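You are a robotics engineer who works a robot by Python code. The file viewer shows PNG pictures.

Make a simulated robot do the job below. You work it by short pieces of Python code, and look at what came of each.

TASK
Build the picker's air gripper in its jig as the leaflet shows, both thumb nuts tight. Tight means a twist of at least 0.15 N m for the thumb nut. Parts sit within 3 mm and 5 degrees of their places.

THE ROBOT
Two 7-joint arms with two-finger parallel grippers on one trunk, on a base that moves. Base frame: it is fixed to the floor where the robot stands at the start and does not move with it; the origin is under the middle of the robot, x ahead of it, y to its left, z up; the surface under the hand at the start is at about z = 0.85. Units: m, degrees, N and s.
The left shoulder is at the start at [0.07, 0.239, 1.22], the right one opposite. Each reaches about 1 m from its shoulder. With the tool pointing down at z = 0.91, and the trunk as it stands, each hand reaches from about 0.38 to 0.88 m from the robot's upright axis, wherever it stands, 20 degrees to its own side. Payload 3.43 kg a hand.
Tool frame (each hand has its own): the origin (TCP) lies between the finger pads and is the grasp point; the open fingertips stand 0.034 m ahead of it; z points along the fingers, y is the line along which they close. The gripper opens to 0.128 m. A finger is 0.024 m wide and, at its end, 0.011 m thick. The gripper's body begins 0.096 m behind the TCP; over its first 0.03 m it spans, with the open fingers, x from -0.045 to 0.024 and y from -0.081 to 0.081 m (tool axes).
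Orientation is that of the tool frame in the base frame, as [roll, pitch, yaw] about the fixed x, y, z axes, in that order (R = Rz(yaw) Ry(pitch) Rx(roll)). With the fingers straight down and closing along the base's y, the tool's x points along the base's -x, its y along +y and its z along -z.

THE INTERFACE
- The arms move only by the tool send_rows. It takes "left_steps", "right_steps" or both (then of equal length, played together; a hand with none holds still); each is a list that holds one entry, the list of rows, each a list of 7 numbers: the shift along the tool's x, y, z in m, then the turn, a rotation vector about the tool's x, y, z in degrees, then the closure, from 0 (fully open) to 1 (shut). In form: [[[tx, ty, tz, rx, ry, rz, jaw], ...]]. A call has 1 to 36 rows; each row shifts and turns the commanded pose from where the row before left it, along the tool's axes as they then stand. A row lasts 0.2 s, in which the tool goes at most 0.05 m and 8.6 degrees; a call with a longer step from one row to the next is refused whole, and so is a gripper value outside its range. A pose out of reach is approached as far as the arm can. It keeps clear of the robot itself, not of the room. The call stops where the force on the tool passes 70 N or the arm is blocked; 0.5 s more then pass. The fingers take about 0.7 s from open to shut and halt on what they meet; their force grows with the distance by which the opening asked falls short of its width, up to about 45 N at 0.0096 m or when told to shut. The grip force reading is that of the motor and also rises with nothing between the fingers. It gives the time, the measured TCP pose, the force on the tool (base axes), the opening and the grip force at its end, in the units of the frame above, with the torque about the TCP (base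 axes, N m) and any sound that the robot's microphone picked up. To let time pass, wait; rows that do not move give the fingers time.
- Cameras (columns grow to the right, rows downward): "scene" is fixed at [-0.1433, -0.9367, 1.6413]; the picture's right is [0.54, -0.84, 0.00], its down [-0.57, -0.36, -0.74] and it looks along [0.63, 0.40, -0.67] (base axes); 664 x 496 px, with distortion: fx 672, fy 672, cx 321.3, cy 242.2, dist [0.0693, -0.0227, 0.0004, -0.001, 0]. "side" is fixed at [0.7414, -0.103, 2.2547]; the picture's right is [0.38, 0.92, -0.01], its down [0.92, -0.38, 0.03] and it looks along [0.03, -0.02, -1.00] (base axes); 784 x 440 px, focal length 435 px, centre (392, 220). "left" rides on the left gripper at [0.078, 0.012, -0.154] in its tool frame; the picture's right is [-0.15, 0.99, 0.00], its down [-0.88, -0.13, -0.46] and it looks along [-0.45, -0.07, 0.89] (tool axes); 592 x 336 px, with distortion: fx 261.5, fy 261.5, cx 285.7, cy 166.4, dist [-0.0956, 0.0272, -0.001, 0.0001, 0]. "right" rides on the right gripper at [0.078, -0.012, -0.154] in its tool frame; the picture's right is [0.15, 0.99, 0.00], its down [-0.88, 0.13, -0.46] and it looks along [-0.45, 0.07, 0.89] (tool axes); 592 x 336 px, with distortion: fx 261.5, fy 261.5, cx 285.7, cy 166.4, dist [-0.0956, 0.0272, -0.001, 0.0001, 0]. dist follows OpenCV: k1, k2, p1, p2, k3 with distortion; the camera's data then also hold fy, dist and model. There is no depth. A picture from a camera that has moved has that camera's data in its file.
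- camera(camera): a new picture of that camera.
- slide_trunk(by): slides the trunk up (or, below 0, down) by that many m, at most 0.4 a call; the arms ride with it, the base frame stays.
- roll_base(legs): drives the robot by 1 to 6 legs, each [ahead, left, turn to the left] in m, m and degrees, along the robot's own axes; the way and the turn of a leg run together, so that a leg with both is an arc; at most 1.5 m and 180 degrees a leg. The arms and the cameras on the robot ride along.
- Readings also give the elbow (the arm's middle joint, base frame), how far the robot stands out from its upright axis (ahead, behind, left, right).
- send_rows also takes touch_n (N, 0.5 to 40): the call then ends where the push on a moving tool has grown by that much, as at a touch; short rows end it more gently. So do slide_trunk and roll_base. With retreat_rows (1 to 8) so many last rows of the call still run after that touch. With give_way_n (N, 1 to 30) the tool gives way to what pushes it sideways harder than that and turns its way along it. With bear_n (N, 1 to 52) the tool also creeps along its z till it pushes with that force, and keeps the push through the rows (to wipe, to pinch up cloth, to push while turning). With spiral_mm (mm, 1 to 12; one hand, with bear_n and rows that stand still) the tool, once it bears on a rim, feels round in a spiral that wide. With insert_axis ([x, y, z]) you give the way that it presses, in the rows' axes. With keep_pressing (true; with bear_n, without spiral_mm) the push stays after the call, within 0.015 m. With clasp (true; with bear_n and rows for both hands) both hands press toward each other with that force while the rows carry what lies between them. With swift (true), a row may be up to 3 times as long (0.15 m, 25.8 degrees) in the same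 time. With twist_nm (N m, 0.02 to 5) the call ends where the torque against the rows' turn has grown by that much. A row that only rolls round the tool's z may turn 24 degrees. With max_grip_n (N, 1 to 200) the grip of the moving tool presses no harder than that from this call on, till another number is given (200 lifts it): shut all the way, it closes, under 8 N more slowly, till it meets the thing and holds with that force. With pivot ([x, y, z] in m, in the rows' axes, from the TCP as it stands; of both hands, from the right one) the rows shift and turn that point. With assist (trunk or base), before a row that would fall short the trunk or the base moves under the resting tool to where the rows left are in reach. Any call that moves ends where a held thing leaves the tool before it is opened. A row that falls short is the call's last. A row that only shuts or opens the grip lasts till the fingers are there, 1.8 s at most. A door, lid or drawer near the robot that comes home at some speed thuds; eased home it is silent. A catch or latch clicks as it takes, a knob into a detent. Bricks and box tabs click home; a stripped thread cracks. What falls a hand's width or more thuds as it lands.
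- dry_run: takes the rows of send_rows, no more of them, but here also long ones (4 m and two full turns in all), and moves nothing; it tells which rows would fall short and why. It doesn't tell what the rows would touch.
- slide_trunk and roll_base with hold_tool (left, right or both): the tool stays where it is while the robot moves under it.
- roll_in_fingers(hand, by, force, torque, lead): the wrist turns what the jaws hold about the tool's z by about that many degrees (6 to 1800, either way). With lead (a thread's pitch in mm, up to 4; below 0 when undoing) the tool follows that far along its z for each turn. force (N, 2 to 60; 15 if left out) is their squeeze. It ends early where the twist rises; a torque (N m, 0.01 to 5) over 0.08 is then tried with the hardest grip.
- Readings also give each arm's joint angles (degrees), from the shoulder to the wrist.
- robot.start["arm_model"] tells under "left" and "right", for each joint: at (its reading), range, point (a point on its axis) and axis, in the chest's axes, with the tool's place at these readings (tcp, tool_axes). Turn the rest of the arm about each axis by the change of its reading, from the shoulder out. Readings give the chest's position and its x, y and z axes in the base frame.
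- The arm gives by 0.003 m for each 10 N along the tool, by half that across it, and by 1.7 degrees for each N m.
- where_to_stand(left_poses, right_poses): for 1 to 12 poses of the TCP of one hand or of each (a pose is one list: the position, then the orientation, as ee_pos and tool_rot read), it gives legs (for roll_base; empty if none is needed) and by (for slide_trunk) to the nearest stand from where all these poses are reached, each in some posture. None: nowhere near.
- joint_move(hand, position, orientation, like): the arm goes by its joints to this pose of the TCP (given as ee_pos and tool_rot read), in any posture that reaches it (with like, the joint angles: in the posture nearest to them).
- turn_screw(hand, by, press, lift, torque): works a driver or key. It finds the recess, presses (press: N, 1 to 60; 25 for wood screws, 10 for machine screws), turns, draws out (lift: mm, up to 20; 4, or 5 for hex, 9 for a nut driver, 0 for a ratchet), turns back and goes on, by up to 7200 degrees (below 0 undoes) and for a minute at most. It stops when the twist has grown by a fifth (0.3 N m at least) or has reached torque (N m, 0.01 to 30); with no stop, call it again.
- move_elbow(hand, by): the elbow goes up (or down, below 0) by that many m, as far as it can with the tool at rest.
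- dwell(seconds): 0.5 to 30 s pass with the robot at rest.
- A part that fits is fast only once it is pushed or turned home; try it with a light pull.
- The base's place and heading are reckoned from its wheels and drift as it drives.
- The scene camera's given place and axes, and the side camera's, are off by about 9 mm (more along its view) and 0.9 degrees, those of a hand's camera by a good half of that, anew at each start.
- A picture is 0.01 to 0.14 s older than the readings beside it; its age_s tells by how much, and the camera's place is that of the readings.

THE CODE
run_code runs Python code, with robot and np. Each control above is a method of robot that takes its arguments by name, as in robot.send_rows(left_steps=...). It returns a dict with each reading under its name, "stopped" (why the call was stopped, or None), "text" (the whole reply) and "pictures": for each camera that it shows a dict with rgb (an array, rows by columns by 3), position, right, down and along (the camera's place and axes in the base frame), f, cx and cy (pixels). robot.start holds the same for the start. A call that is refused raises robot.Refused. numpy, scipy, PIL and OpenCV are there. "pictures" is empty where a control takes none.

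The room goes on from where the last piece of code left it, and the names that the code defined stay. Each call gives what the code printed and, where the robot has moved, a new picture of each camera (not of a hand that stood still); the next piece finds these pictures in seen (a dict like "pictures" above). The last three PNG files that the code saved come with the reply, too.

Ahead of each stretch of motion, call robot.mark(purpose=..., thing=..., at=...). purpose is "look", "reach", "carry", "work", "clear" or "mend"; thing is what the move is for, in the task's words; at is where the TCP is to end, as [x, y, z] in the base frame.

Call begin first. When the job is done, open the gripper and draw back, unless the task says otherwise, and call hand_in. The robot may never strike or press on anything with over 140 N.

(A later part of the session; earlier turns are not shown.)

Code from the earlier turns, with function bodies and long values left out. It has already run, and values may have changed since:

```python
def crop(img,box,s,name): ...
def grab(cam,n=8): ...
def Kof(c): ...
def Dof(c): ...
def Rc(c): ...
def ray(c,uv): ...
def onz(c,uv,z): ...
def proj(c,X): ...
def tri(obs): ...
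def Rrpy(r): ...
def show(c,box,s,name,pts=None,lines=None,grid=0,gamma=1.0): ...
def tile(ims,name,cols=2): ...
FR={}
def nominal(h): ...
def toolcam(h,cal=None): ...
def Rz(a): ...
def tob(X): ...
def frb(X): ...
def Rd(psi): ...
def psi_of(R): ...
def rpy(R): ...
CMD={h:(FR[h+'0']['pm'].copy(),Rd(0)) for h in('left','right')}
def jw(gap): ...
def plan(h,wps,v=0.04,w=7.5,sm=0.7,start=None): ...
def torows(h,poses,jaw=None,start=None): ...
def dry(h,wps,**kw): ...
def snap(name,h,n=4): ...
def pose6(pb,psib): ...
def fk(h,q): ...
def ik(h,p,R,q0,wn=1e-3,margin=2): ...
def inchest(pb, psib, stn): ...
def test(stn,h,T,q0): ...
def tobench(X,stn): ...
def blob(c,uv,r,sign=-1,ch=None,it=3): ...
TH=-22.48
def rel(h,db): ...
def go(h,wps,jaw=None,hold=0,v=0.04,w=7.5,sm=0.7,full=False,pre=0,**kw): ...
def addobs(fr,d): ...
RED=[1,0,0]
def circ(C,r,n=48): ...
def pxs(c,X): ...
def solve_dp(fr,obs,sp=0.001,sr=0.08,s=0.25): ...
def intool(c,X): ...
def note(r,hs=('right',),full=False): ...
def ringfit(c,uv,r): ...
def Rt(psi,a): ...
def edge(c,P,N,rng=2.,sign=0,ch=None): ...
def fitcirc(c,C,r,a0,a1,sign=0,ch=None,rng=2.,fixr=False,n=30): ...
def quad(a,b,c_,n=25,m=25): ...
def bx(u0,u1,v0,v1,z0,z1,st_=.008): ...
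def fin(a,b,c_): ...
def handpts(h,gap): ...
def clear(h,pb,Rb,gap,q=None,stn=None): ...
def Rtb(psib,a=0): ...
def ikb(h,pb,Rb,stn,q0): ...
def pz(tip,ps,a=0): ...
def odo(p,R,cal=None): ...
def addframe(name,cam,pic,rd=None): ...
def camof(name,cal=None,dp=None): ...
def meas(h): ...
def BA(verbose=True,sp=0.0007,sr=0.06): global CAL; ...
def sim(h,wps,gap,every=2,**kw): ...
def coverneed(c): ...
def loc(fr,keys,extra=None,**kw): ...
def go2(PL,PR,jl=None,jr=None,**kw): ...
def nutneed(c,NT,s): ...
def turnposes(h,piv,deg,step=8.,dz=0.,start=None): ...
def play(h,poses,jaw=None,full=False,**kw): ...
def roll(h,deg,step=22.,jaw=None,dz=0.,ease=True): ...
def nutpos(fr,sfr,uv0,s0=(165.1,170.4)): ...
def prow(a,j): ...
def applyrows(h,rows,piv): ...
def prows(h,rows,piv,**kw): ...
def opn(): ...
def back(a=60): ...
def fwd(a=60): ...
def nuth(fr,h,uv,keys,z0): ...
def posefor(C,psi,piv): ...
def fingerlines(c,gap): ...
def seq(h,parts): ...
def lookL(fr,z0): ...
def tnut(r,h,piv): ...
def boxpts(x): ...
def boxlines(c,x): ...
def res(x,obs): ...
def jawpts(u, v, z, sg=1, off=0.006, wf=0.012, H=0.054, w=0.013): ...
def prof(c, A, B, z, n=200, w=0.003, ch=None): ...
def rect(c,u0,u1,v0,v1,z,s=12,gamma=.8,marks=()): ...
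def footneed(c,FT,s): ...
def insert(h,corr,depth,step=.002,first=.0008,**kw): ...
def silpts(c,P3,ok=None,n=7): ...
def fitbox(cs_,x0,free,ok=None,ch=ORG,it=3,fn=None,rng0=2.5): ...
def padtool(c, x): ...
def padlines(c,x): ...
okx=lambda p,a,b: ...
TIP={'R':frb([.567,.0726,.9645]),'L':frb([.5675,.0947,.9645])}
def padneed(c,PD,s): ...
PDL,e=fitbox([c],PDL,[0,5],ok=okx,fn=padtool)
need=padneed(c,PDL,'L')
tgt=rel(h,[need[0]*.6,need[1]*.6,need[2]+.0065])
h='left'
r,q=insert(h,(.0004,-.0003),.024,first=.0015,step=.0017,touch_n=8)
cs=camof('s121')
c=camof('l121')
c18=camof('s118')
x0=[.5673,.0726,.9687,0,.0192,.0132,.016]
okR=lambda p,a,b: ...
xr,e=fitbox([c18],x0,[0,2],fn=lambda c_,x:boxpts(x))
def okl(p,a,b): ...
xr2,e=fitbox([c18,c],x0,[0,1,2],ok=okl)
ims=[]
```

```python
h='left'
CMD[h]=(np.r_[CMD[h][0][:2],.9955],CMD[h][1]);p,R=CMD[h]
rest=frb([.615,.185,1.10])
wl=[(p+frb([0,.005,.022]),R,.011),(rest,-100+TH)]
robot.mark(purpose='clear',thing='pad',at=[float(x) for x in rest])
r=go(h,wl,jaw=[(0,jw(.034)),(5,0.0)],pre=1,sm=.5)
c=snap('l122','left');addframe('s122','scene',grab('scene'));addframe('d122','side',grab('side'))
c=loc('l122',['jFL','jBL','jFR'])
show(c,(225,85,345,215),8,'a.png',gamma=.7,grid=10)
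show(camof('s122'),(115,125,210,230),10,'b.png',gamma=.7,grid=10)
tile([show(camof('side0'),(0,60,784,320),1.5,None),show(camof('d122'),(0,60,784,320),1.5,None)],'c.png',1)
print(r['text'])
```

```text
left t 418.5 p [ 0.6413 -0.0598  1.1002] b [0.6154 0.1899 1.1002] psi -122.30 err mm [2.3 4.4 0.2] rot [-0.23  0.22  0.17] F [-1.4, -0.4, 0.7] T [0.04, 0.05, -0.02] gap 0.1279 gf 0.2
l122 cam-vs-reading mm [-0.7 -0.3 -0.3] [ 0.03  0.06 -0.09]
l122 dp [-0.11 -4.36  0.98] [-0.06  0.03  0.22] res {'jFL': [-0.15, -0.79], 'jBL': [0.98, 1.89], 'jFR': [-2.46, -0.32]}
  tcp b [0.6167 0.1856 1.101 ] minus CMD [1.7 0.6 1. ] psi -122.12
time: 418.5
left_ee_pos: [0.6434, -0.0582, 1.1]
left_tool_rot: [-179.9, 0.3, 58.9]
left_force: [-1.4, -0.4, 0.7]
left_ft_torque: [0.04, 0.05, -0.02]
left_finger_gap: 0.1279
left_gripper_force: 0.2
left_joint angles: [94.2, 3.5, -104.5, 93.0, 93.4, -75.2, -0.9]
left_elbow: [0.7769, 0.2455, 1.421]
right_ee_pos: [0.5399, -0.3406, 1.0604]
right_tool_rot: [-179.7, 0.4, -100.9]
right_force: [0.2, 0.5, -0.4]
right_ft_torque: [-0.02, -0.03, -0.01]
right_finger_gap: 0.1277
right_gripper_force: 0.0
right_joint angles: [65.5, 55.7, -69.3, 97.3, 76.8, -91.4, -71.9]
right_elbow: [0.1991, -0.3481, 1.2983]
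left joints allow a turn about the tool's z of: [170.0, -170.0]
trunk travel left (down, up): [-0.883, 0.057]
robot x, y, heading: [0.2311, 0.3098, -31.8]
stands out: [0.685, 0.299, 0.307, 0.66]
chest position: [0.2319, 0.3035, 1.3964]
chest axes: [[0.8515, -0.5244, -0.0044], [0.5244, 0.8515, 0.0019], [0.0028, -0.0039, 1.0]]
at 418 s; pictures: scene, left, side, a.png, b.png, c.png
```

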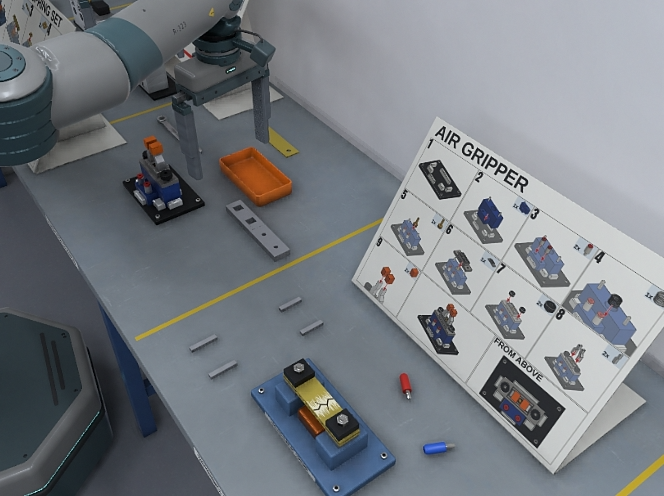

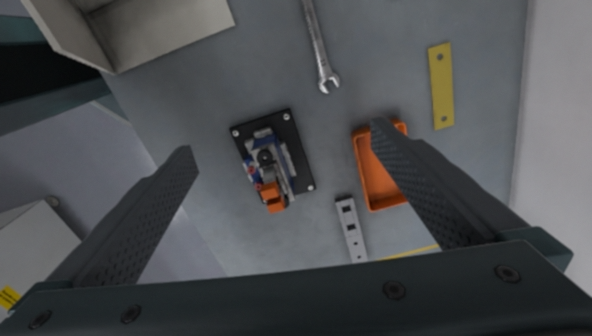

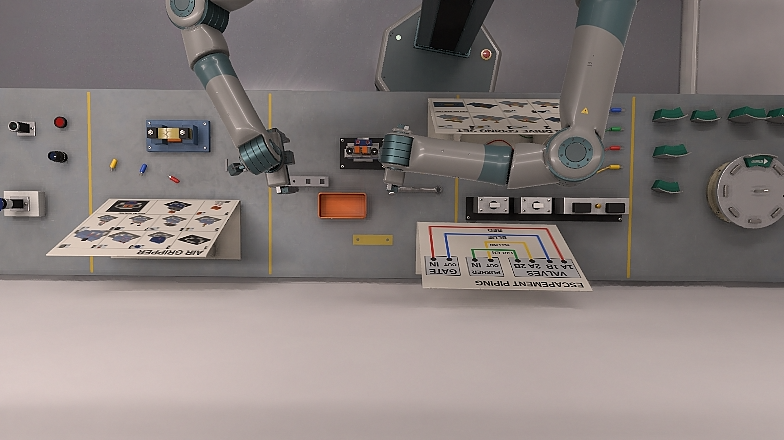

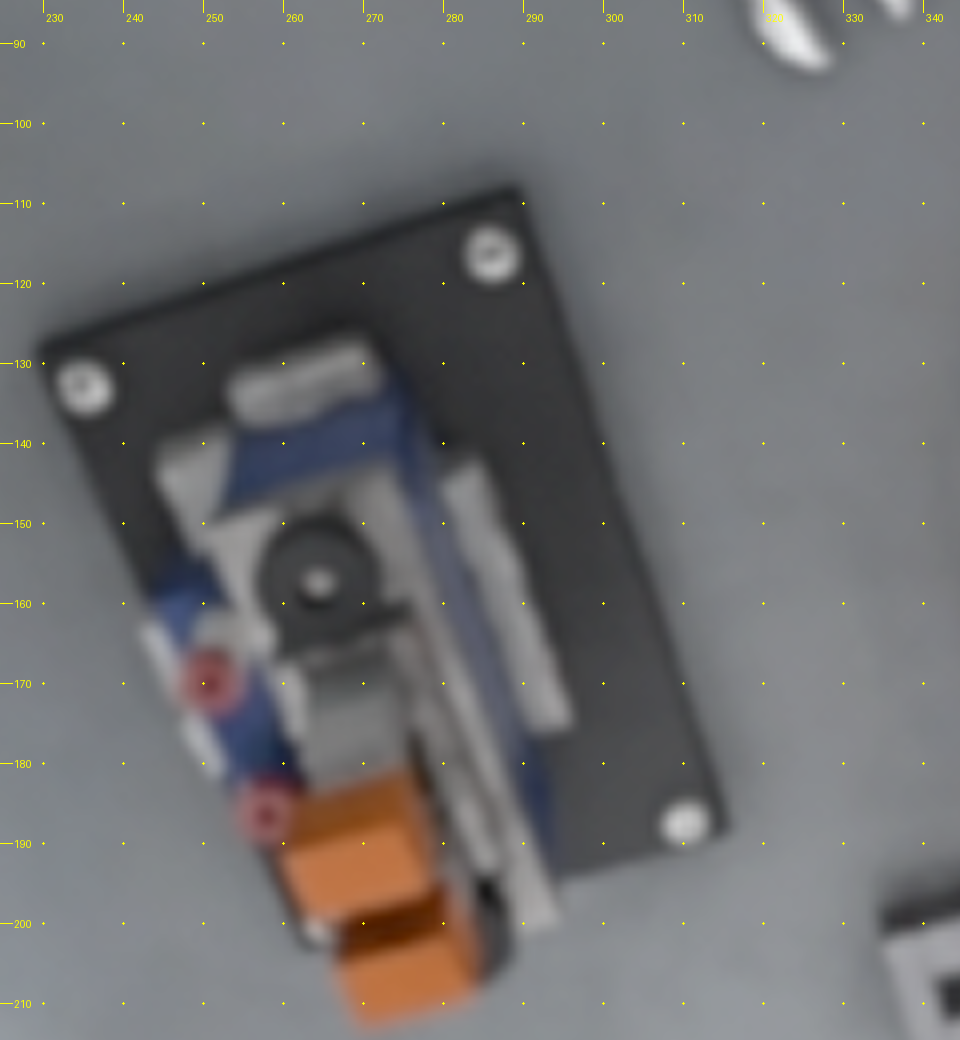

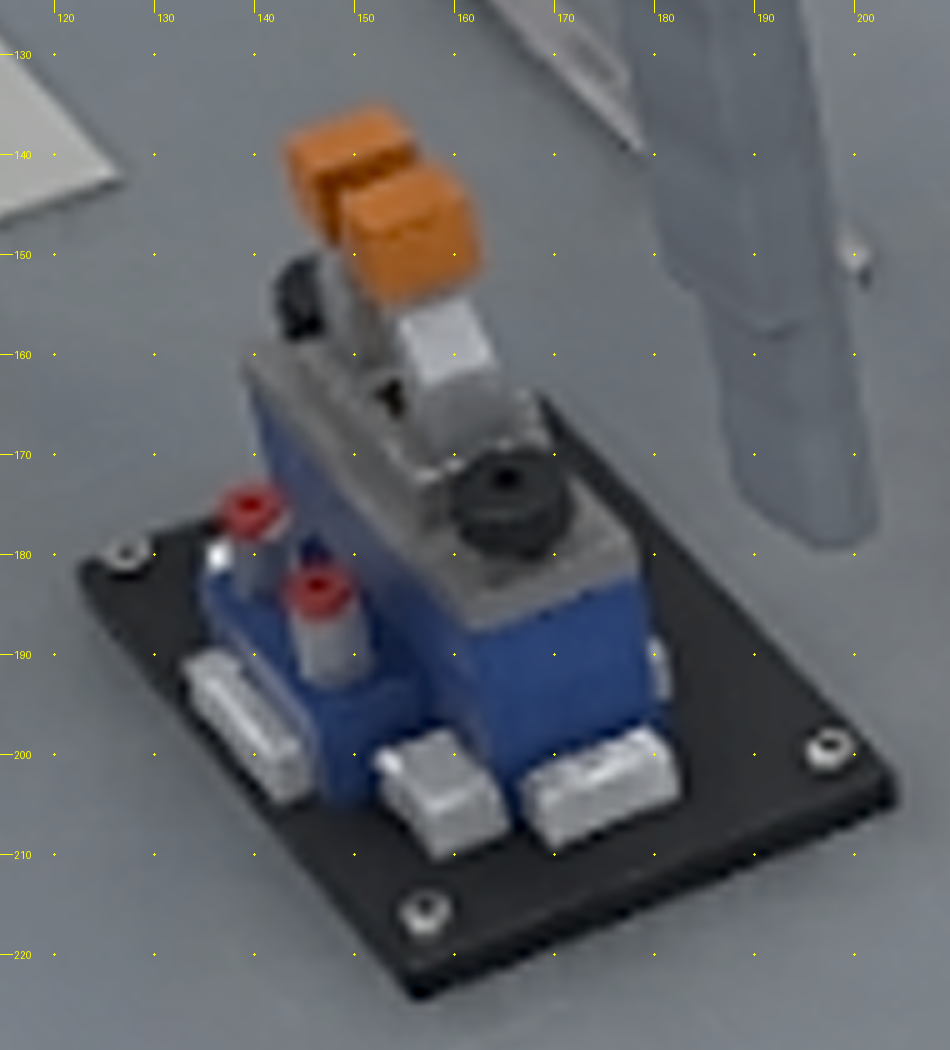

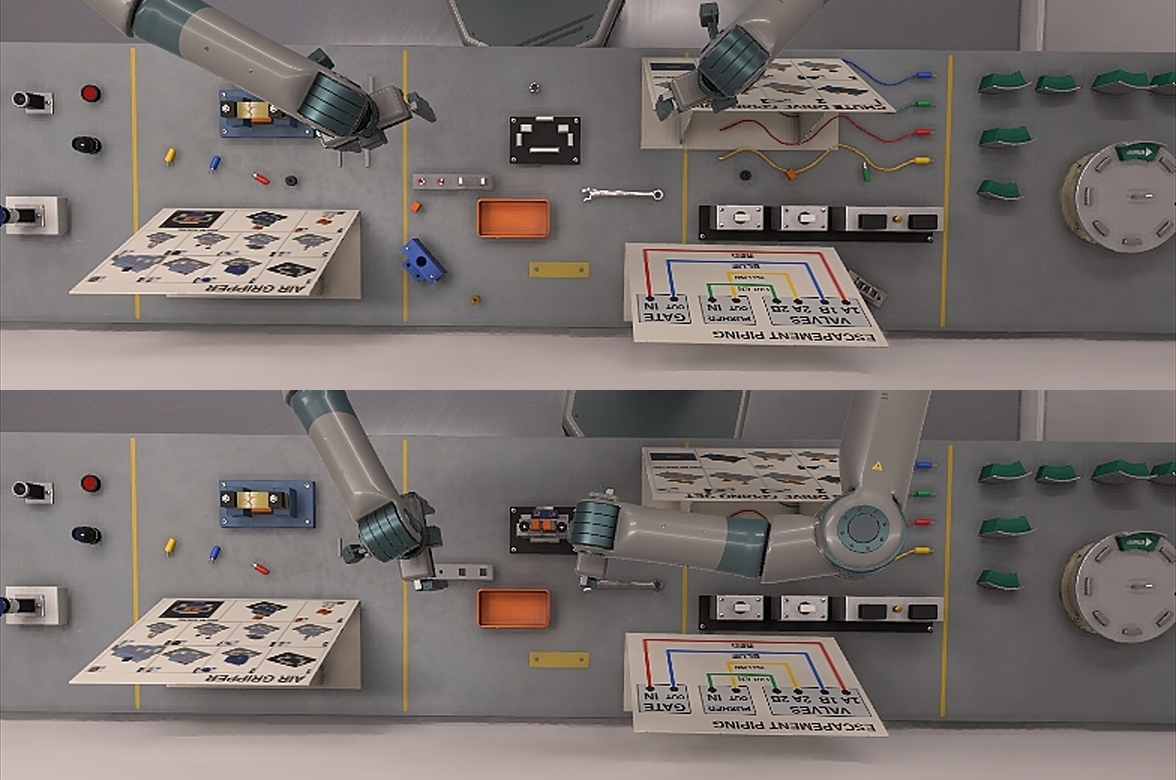

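```python
FR['l122'].pop('dp',None)
c=camof('l122');c=solve_dp('l122',{'jFL':(234.9,132.6),'jBL':(285.9,116.2),'jBR':(310.2,187.2)})
cs=camof('s122');ims=[];Ls=[];Ll=[]
for nm,x0,oks,okl_ in(('right',[.5675,.0723,.9697,0,.0192,.0132,.016],lambda p:p[1]>145.5 or p[0]>157,lambda p:p[1]>203),('left',[.5678,.0944,.9697,0,.0192,.0132,.016],lambda p:p[1]<141 or p[0]<146,lambda p:p[1]<195)):
    ok=lambda p,a,b:(oks(p) if p[0]<200 else okl_(p))
    x,e=fitbox([cs,c],x0,[0,1,2,3],ok=ok,rng0=1.5);print(nm,np.round(x[:4],4),round(e,2));Ls+=boxlines(cs,x)[:4];Ll+=boxlines(c,x)[:4]
for k,uv in(('nutR',(165.3,172.3)),('fR',(146.5,183)),('fL',(139.7,175))): print(k,blob(cs,uv,2.4,-1,None if k=='nutR' else RED),blob(camof('s96'),uv,2.4,-1,None if k=='nutR' else RED))
tile([show(cs,(135,128,175,165),16,None,gamma=.7,lines=Ls),show(c,(250,175,295,218),14,None,gamma=.7,lines=Ll),show(camof('d122'),(335,130,385,175),13,None)],'a.png',3)
show(cs,(345,110,664,480),3,'b.png')
```

```text
l122 dp [ 0.53 -1.45  0.68] [-0.05 -0.01  0.01] res {'jFL': [-0.11, -0.02], 'jBL': [0.07, 0.16], 'jBR': [-0.08, -0.26]}
  tcp b [0.6162 0.1886 1.1007] minus CMD [1.2 3.6 0.7] psi -122.33
right [ 0.5678  0.0719  0.9702 -0.9986] 0.15
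left [ 0.5676  0.0937  0.9703 -1.6021] 0.22
nutR (165.15, 172.42) (165.54, 172.26)
fR (145.89, 179.42) (145.52, 179.47)
fL (139.41, 174.8) (139.54, 174.89)
at 418 s; pictures: a.png, b.png
```

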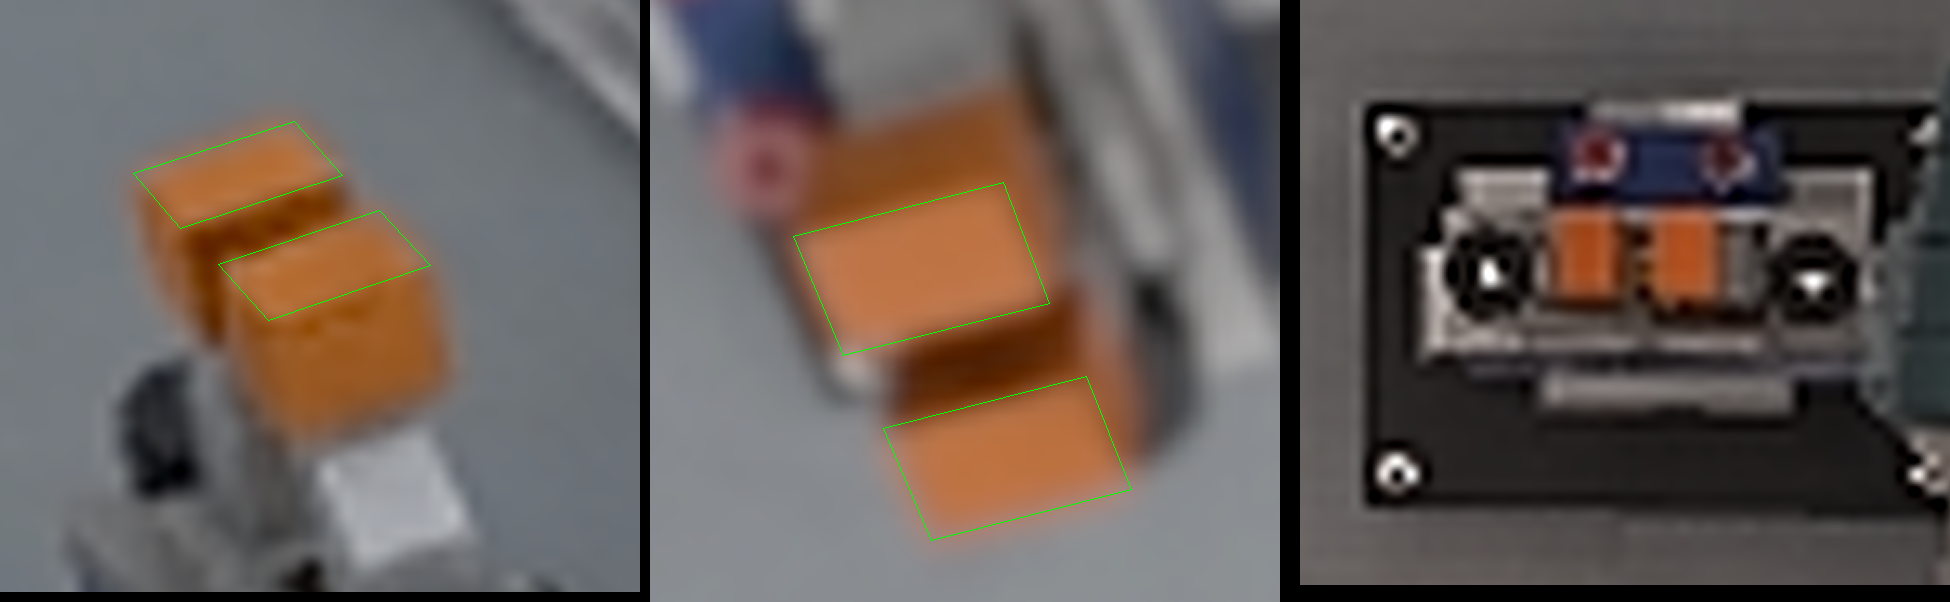

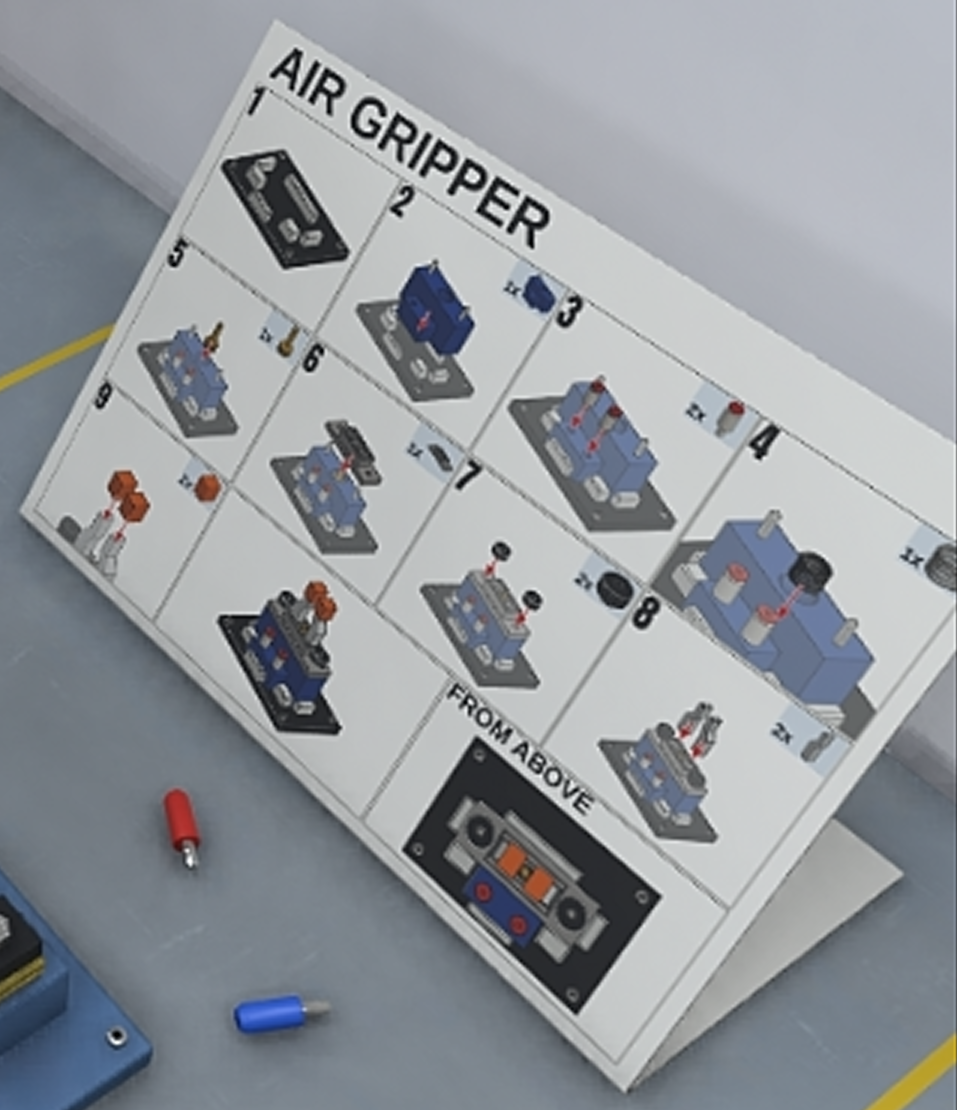

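Request:
hand_in()

```text
Handed in.
```

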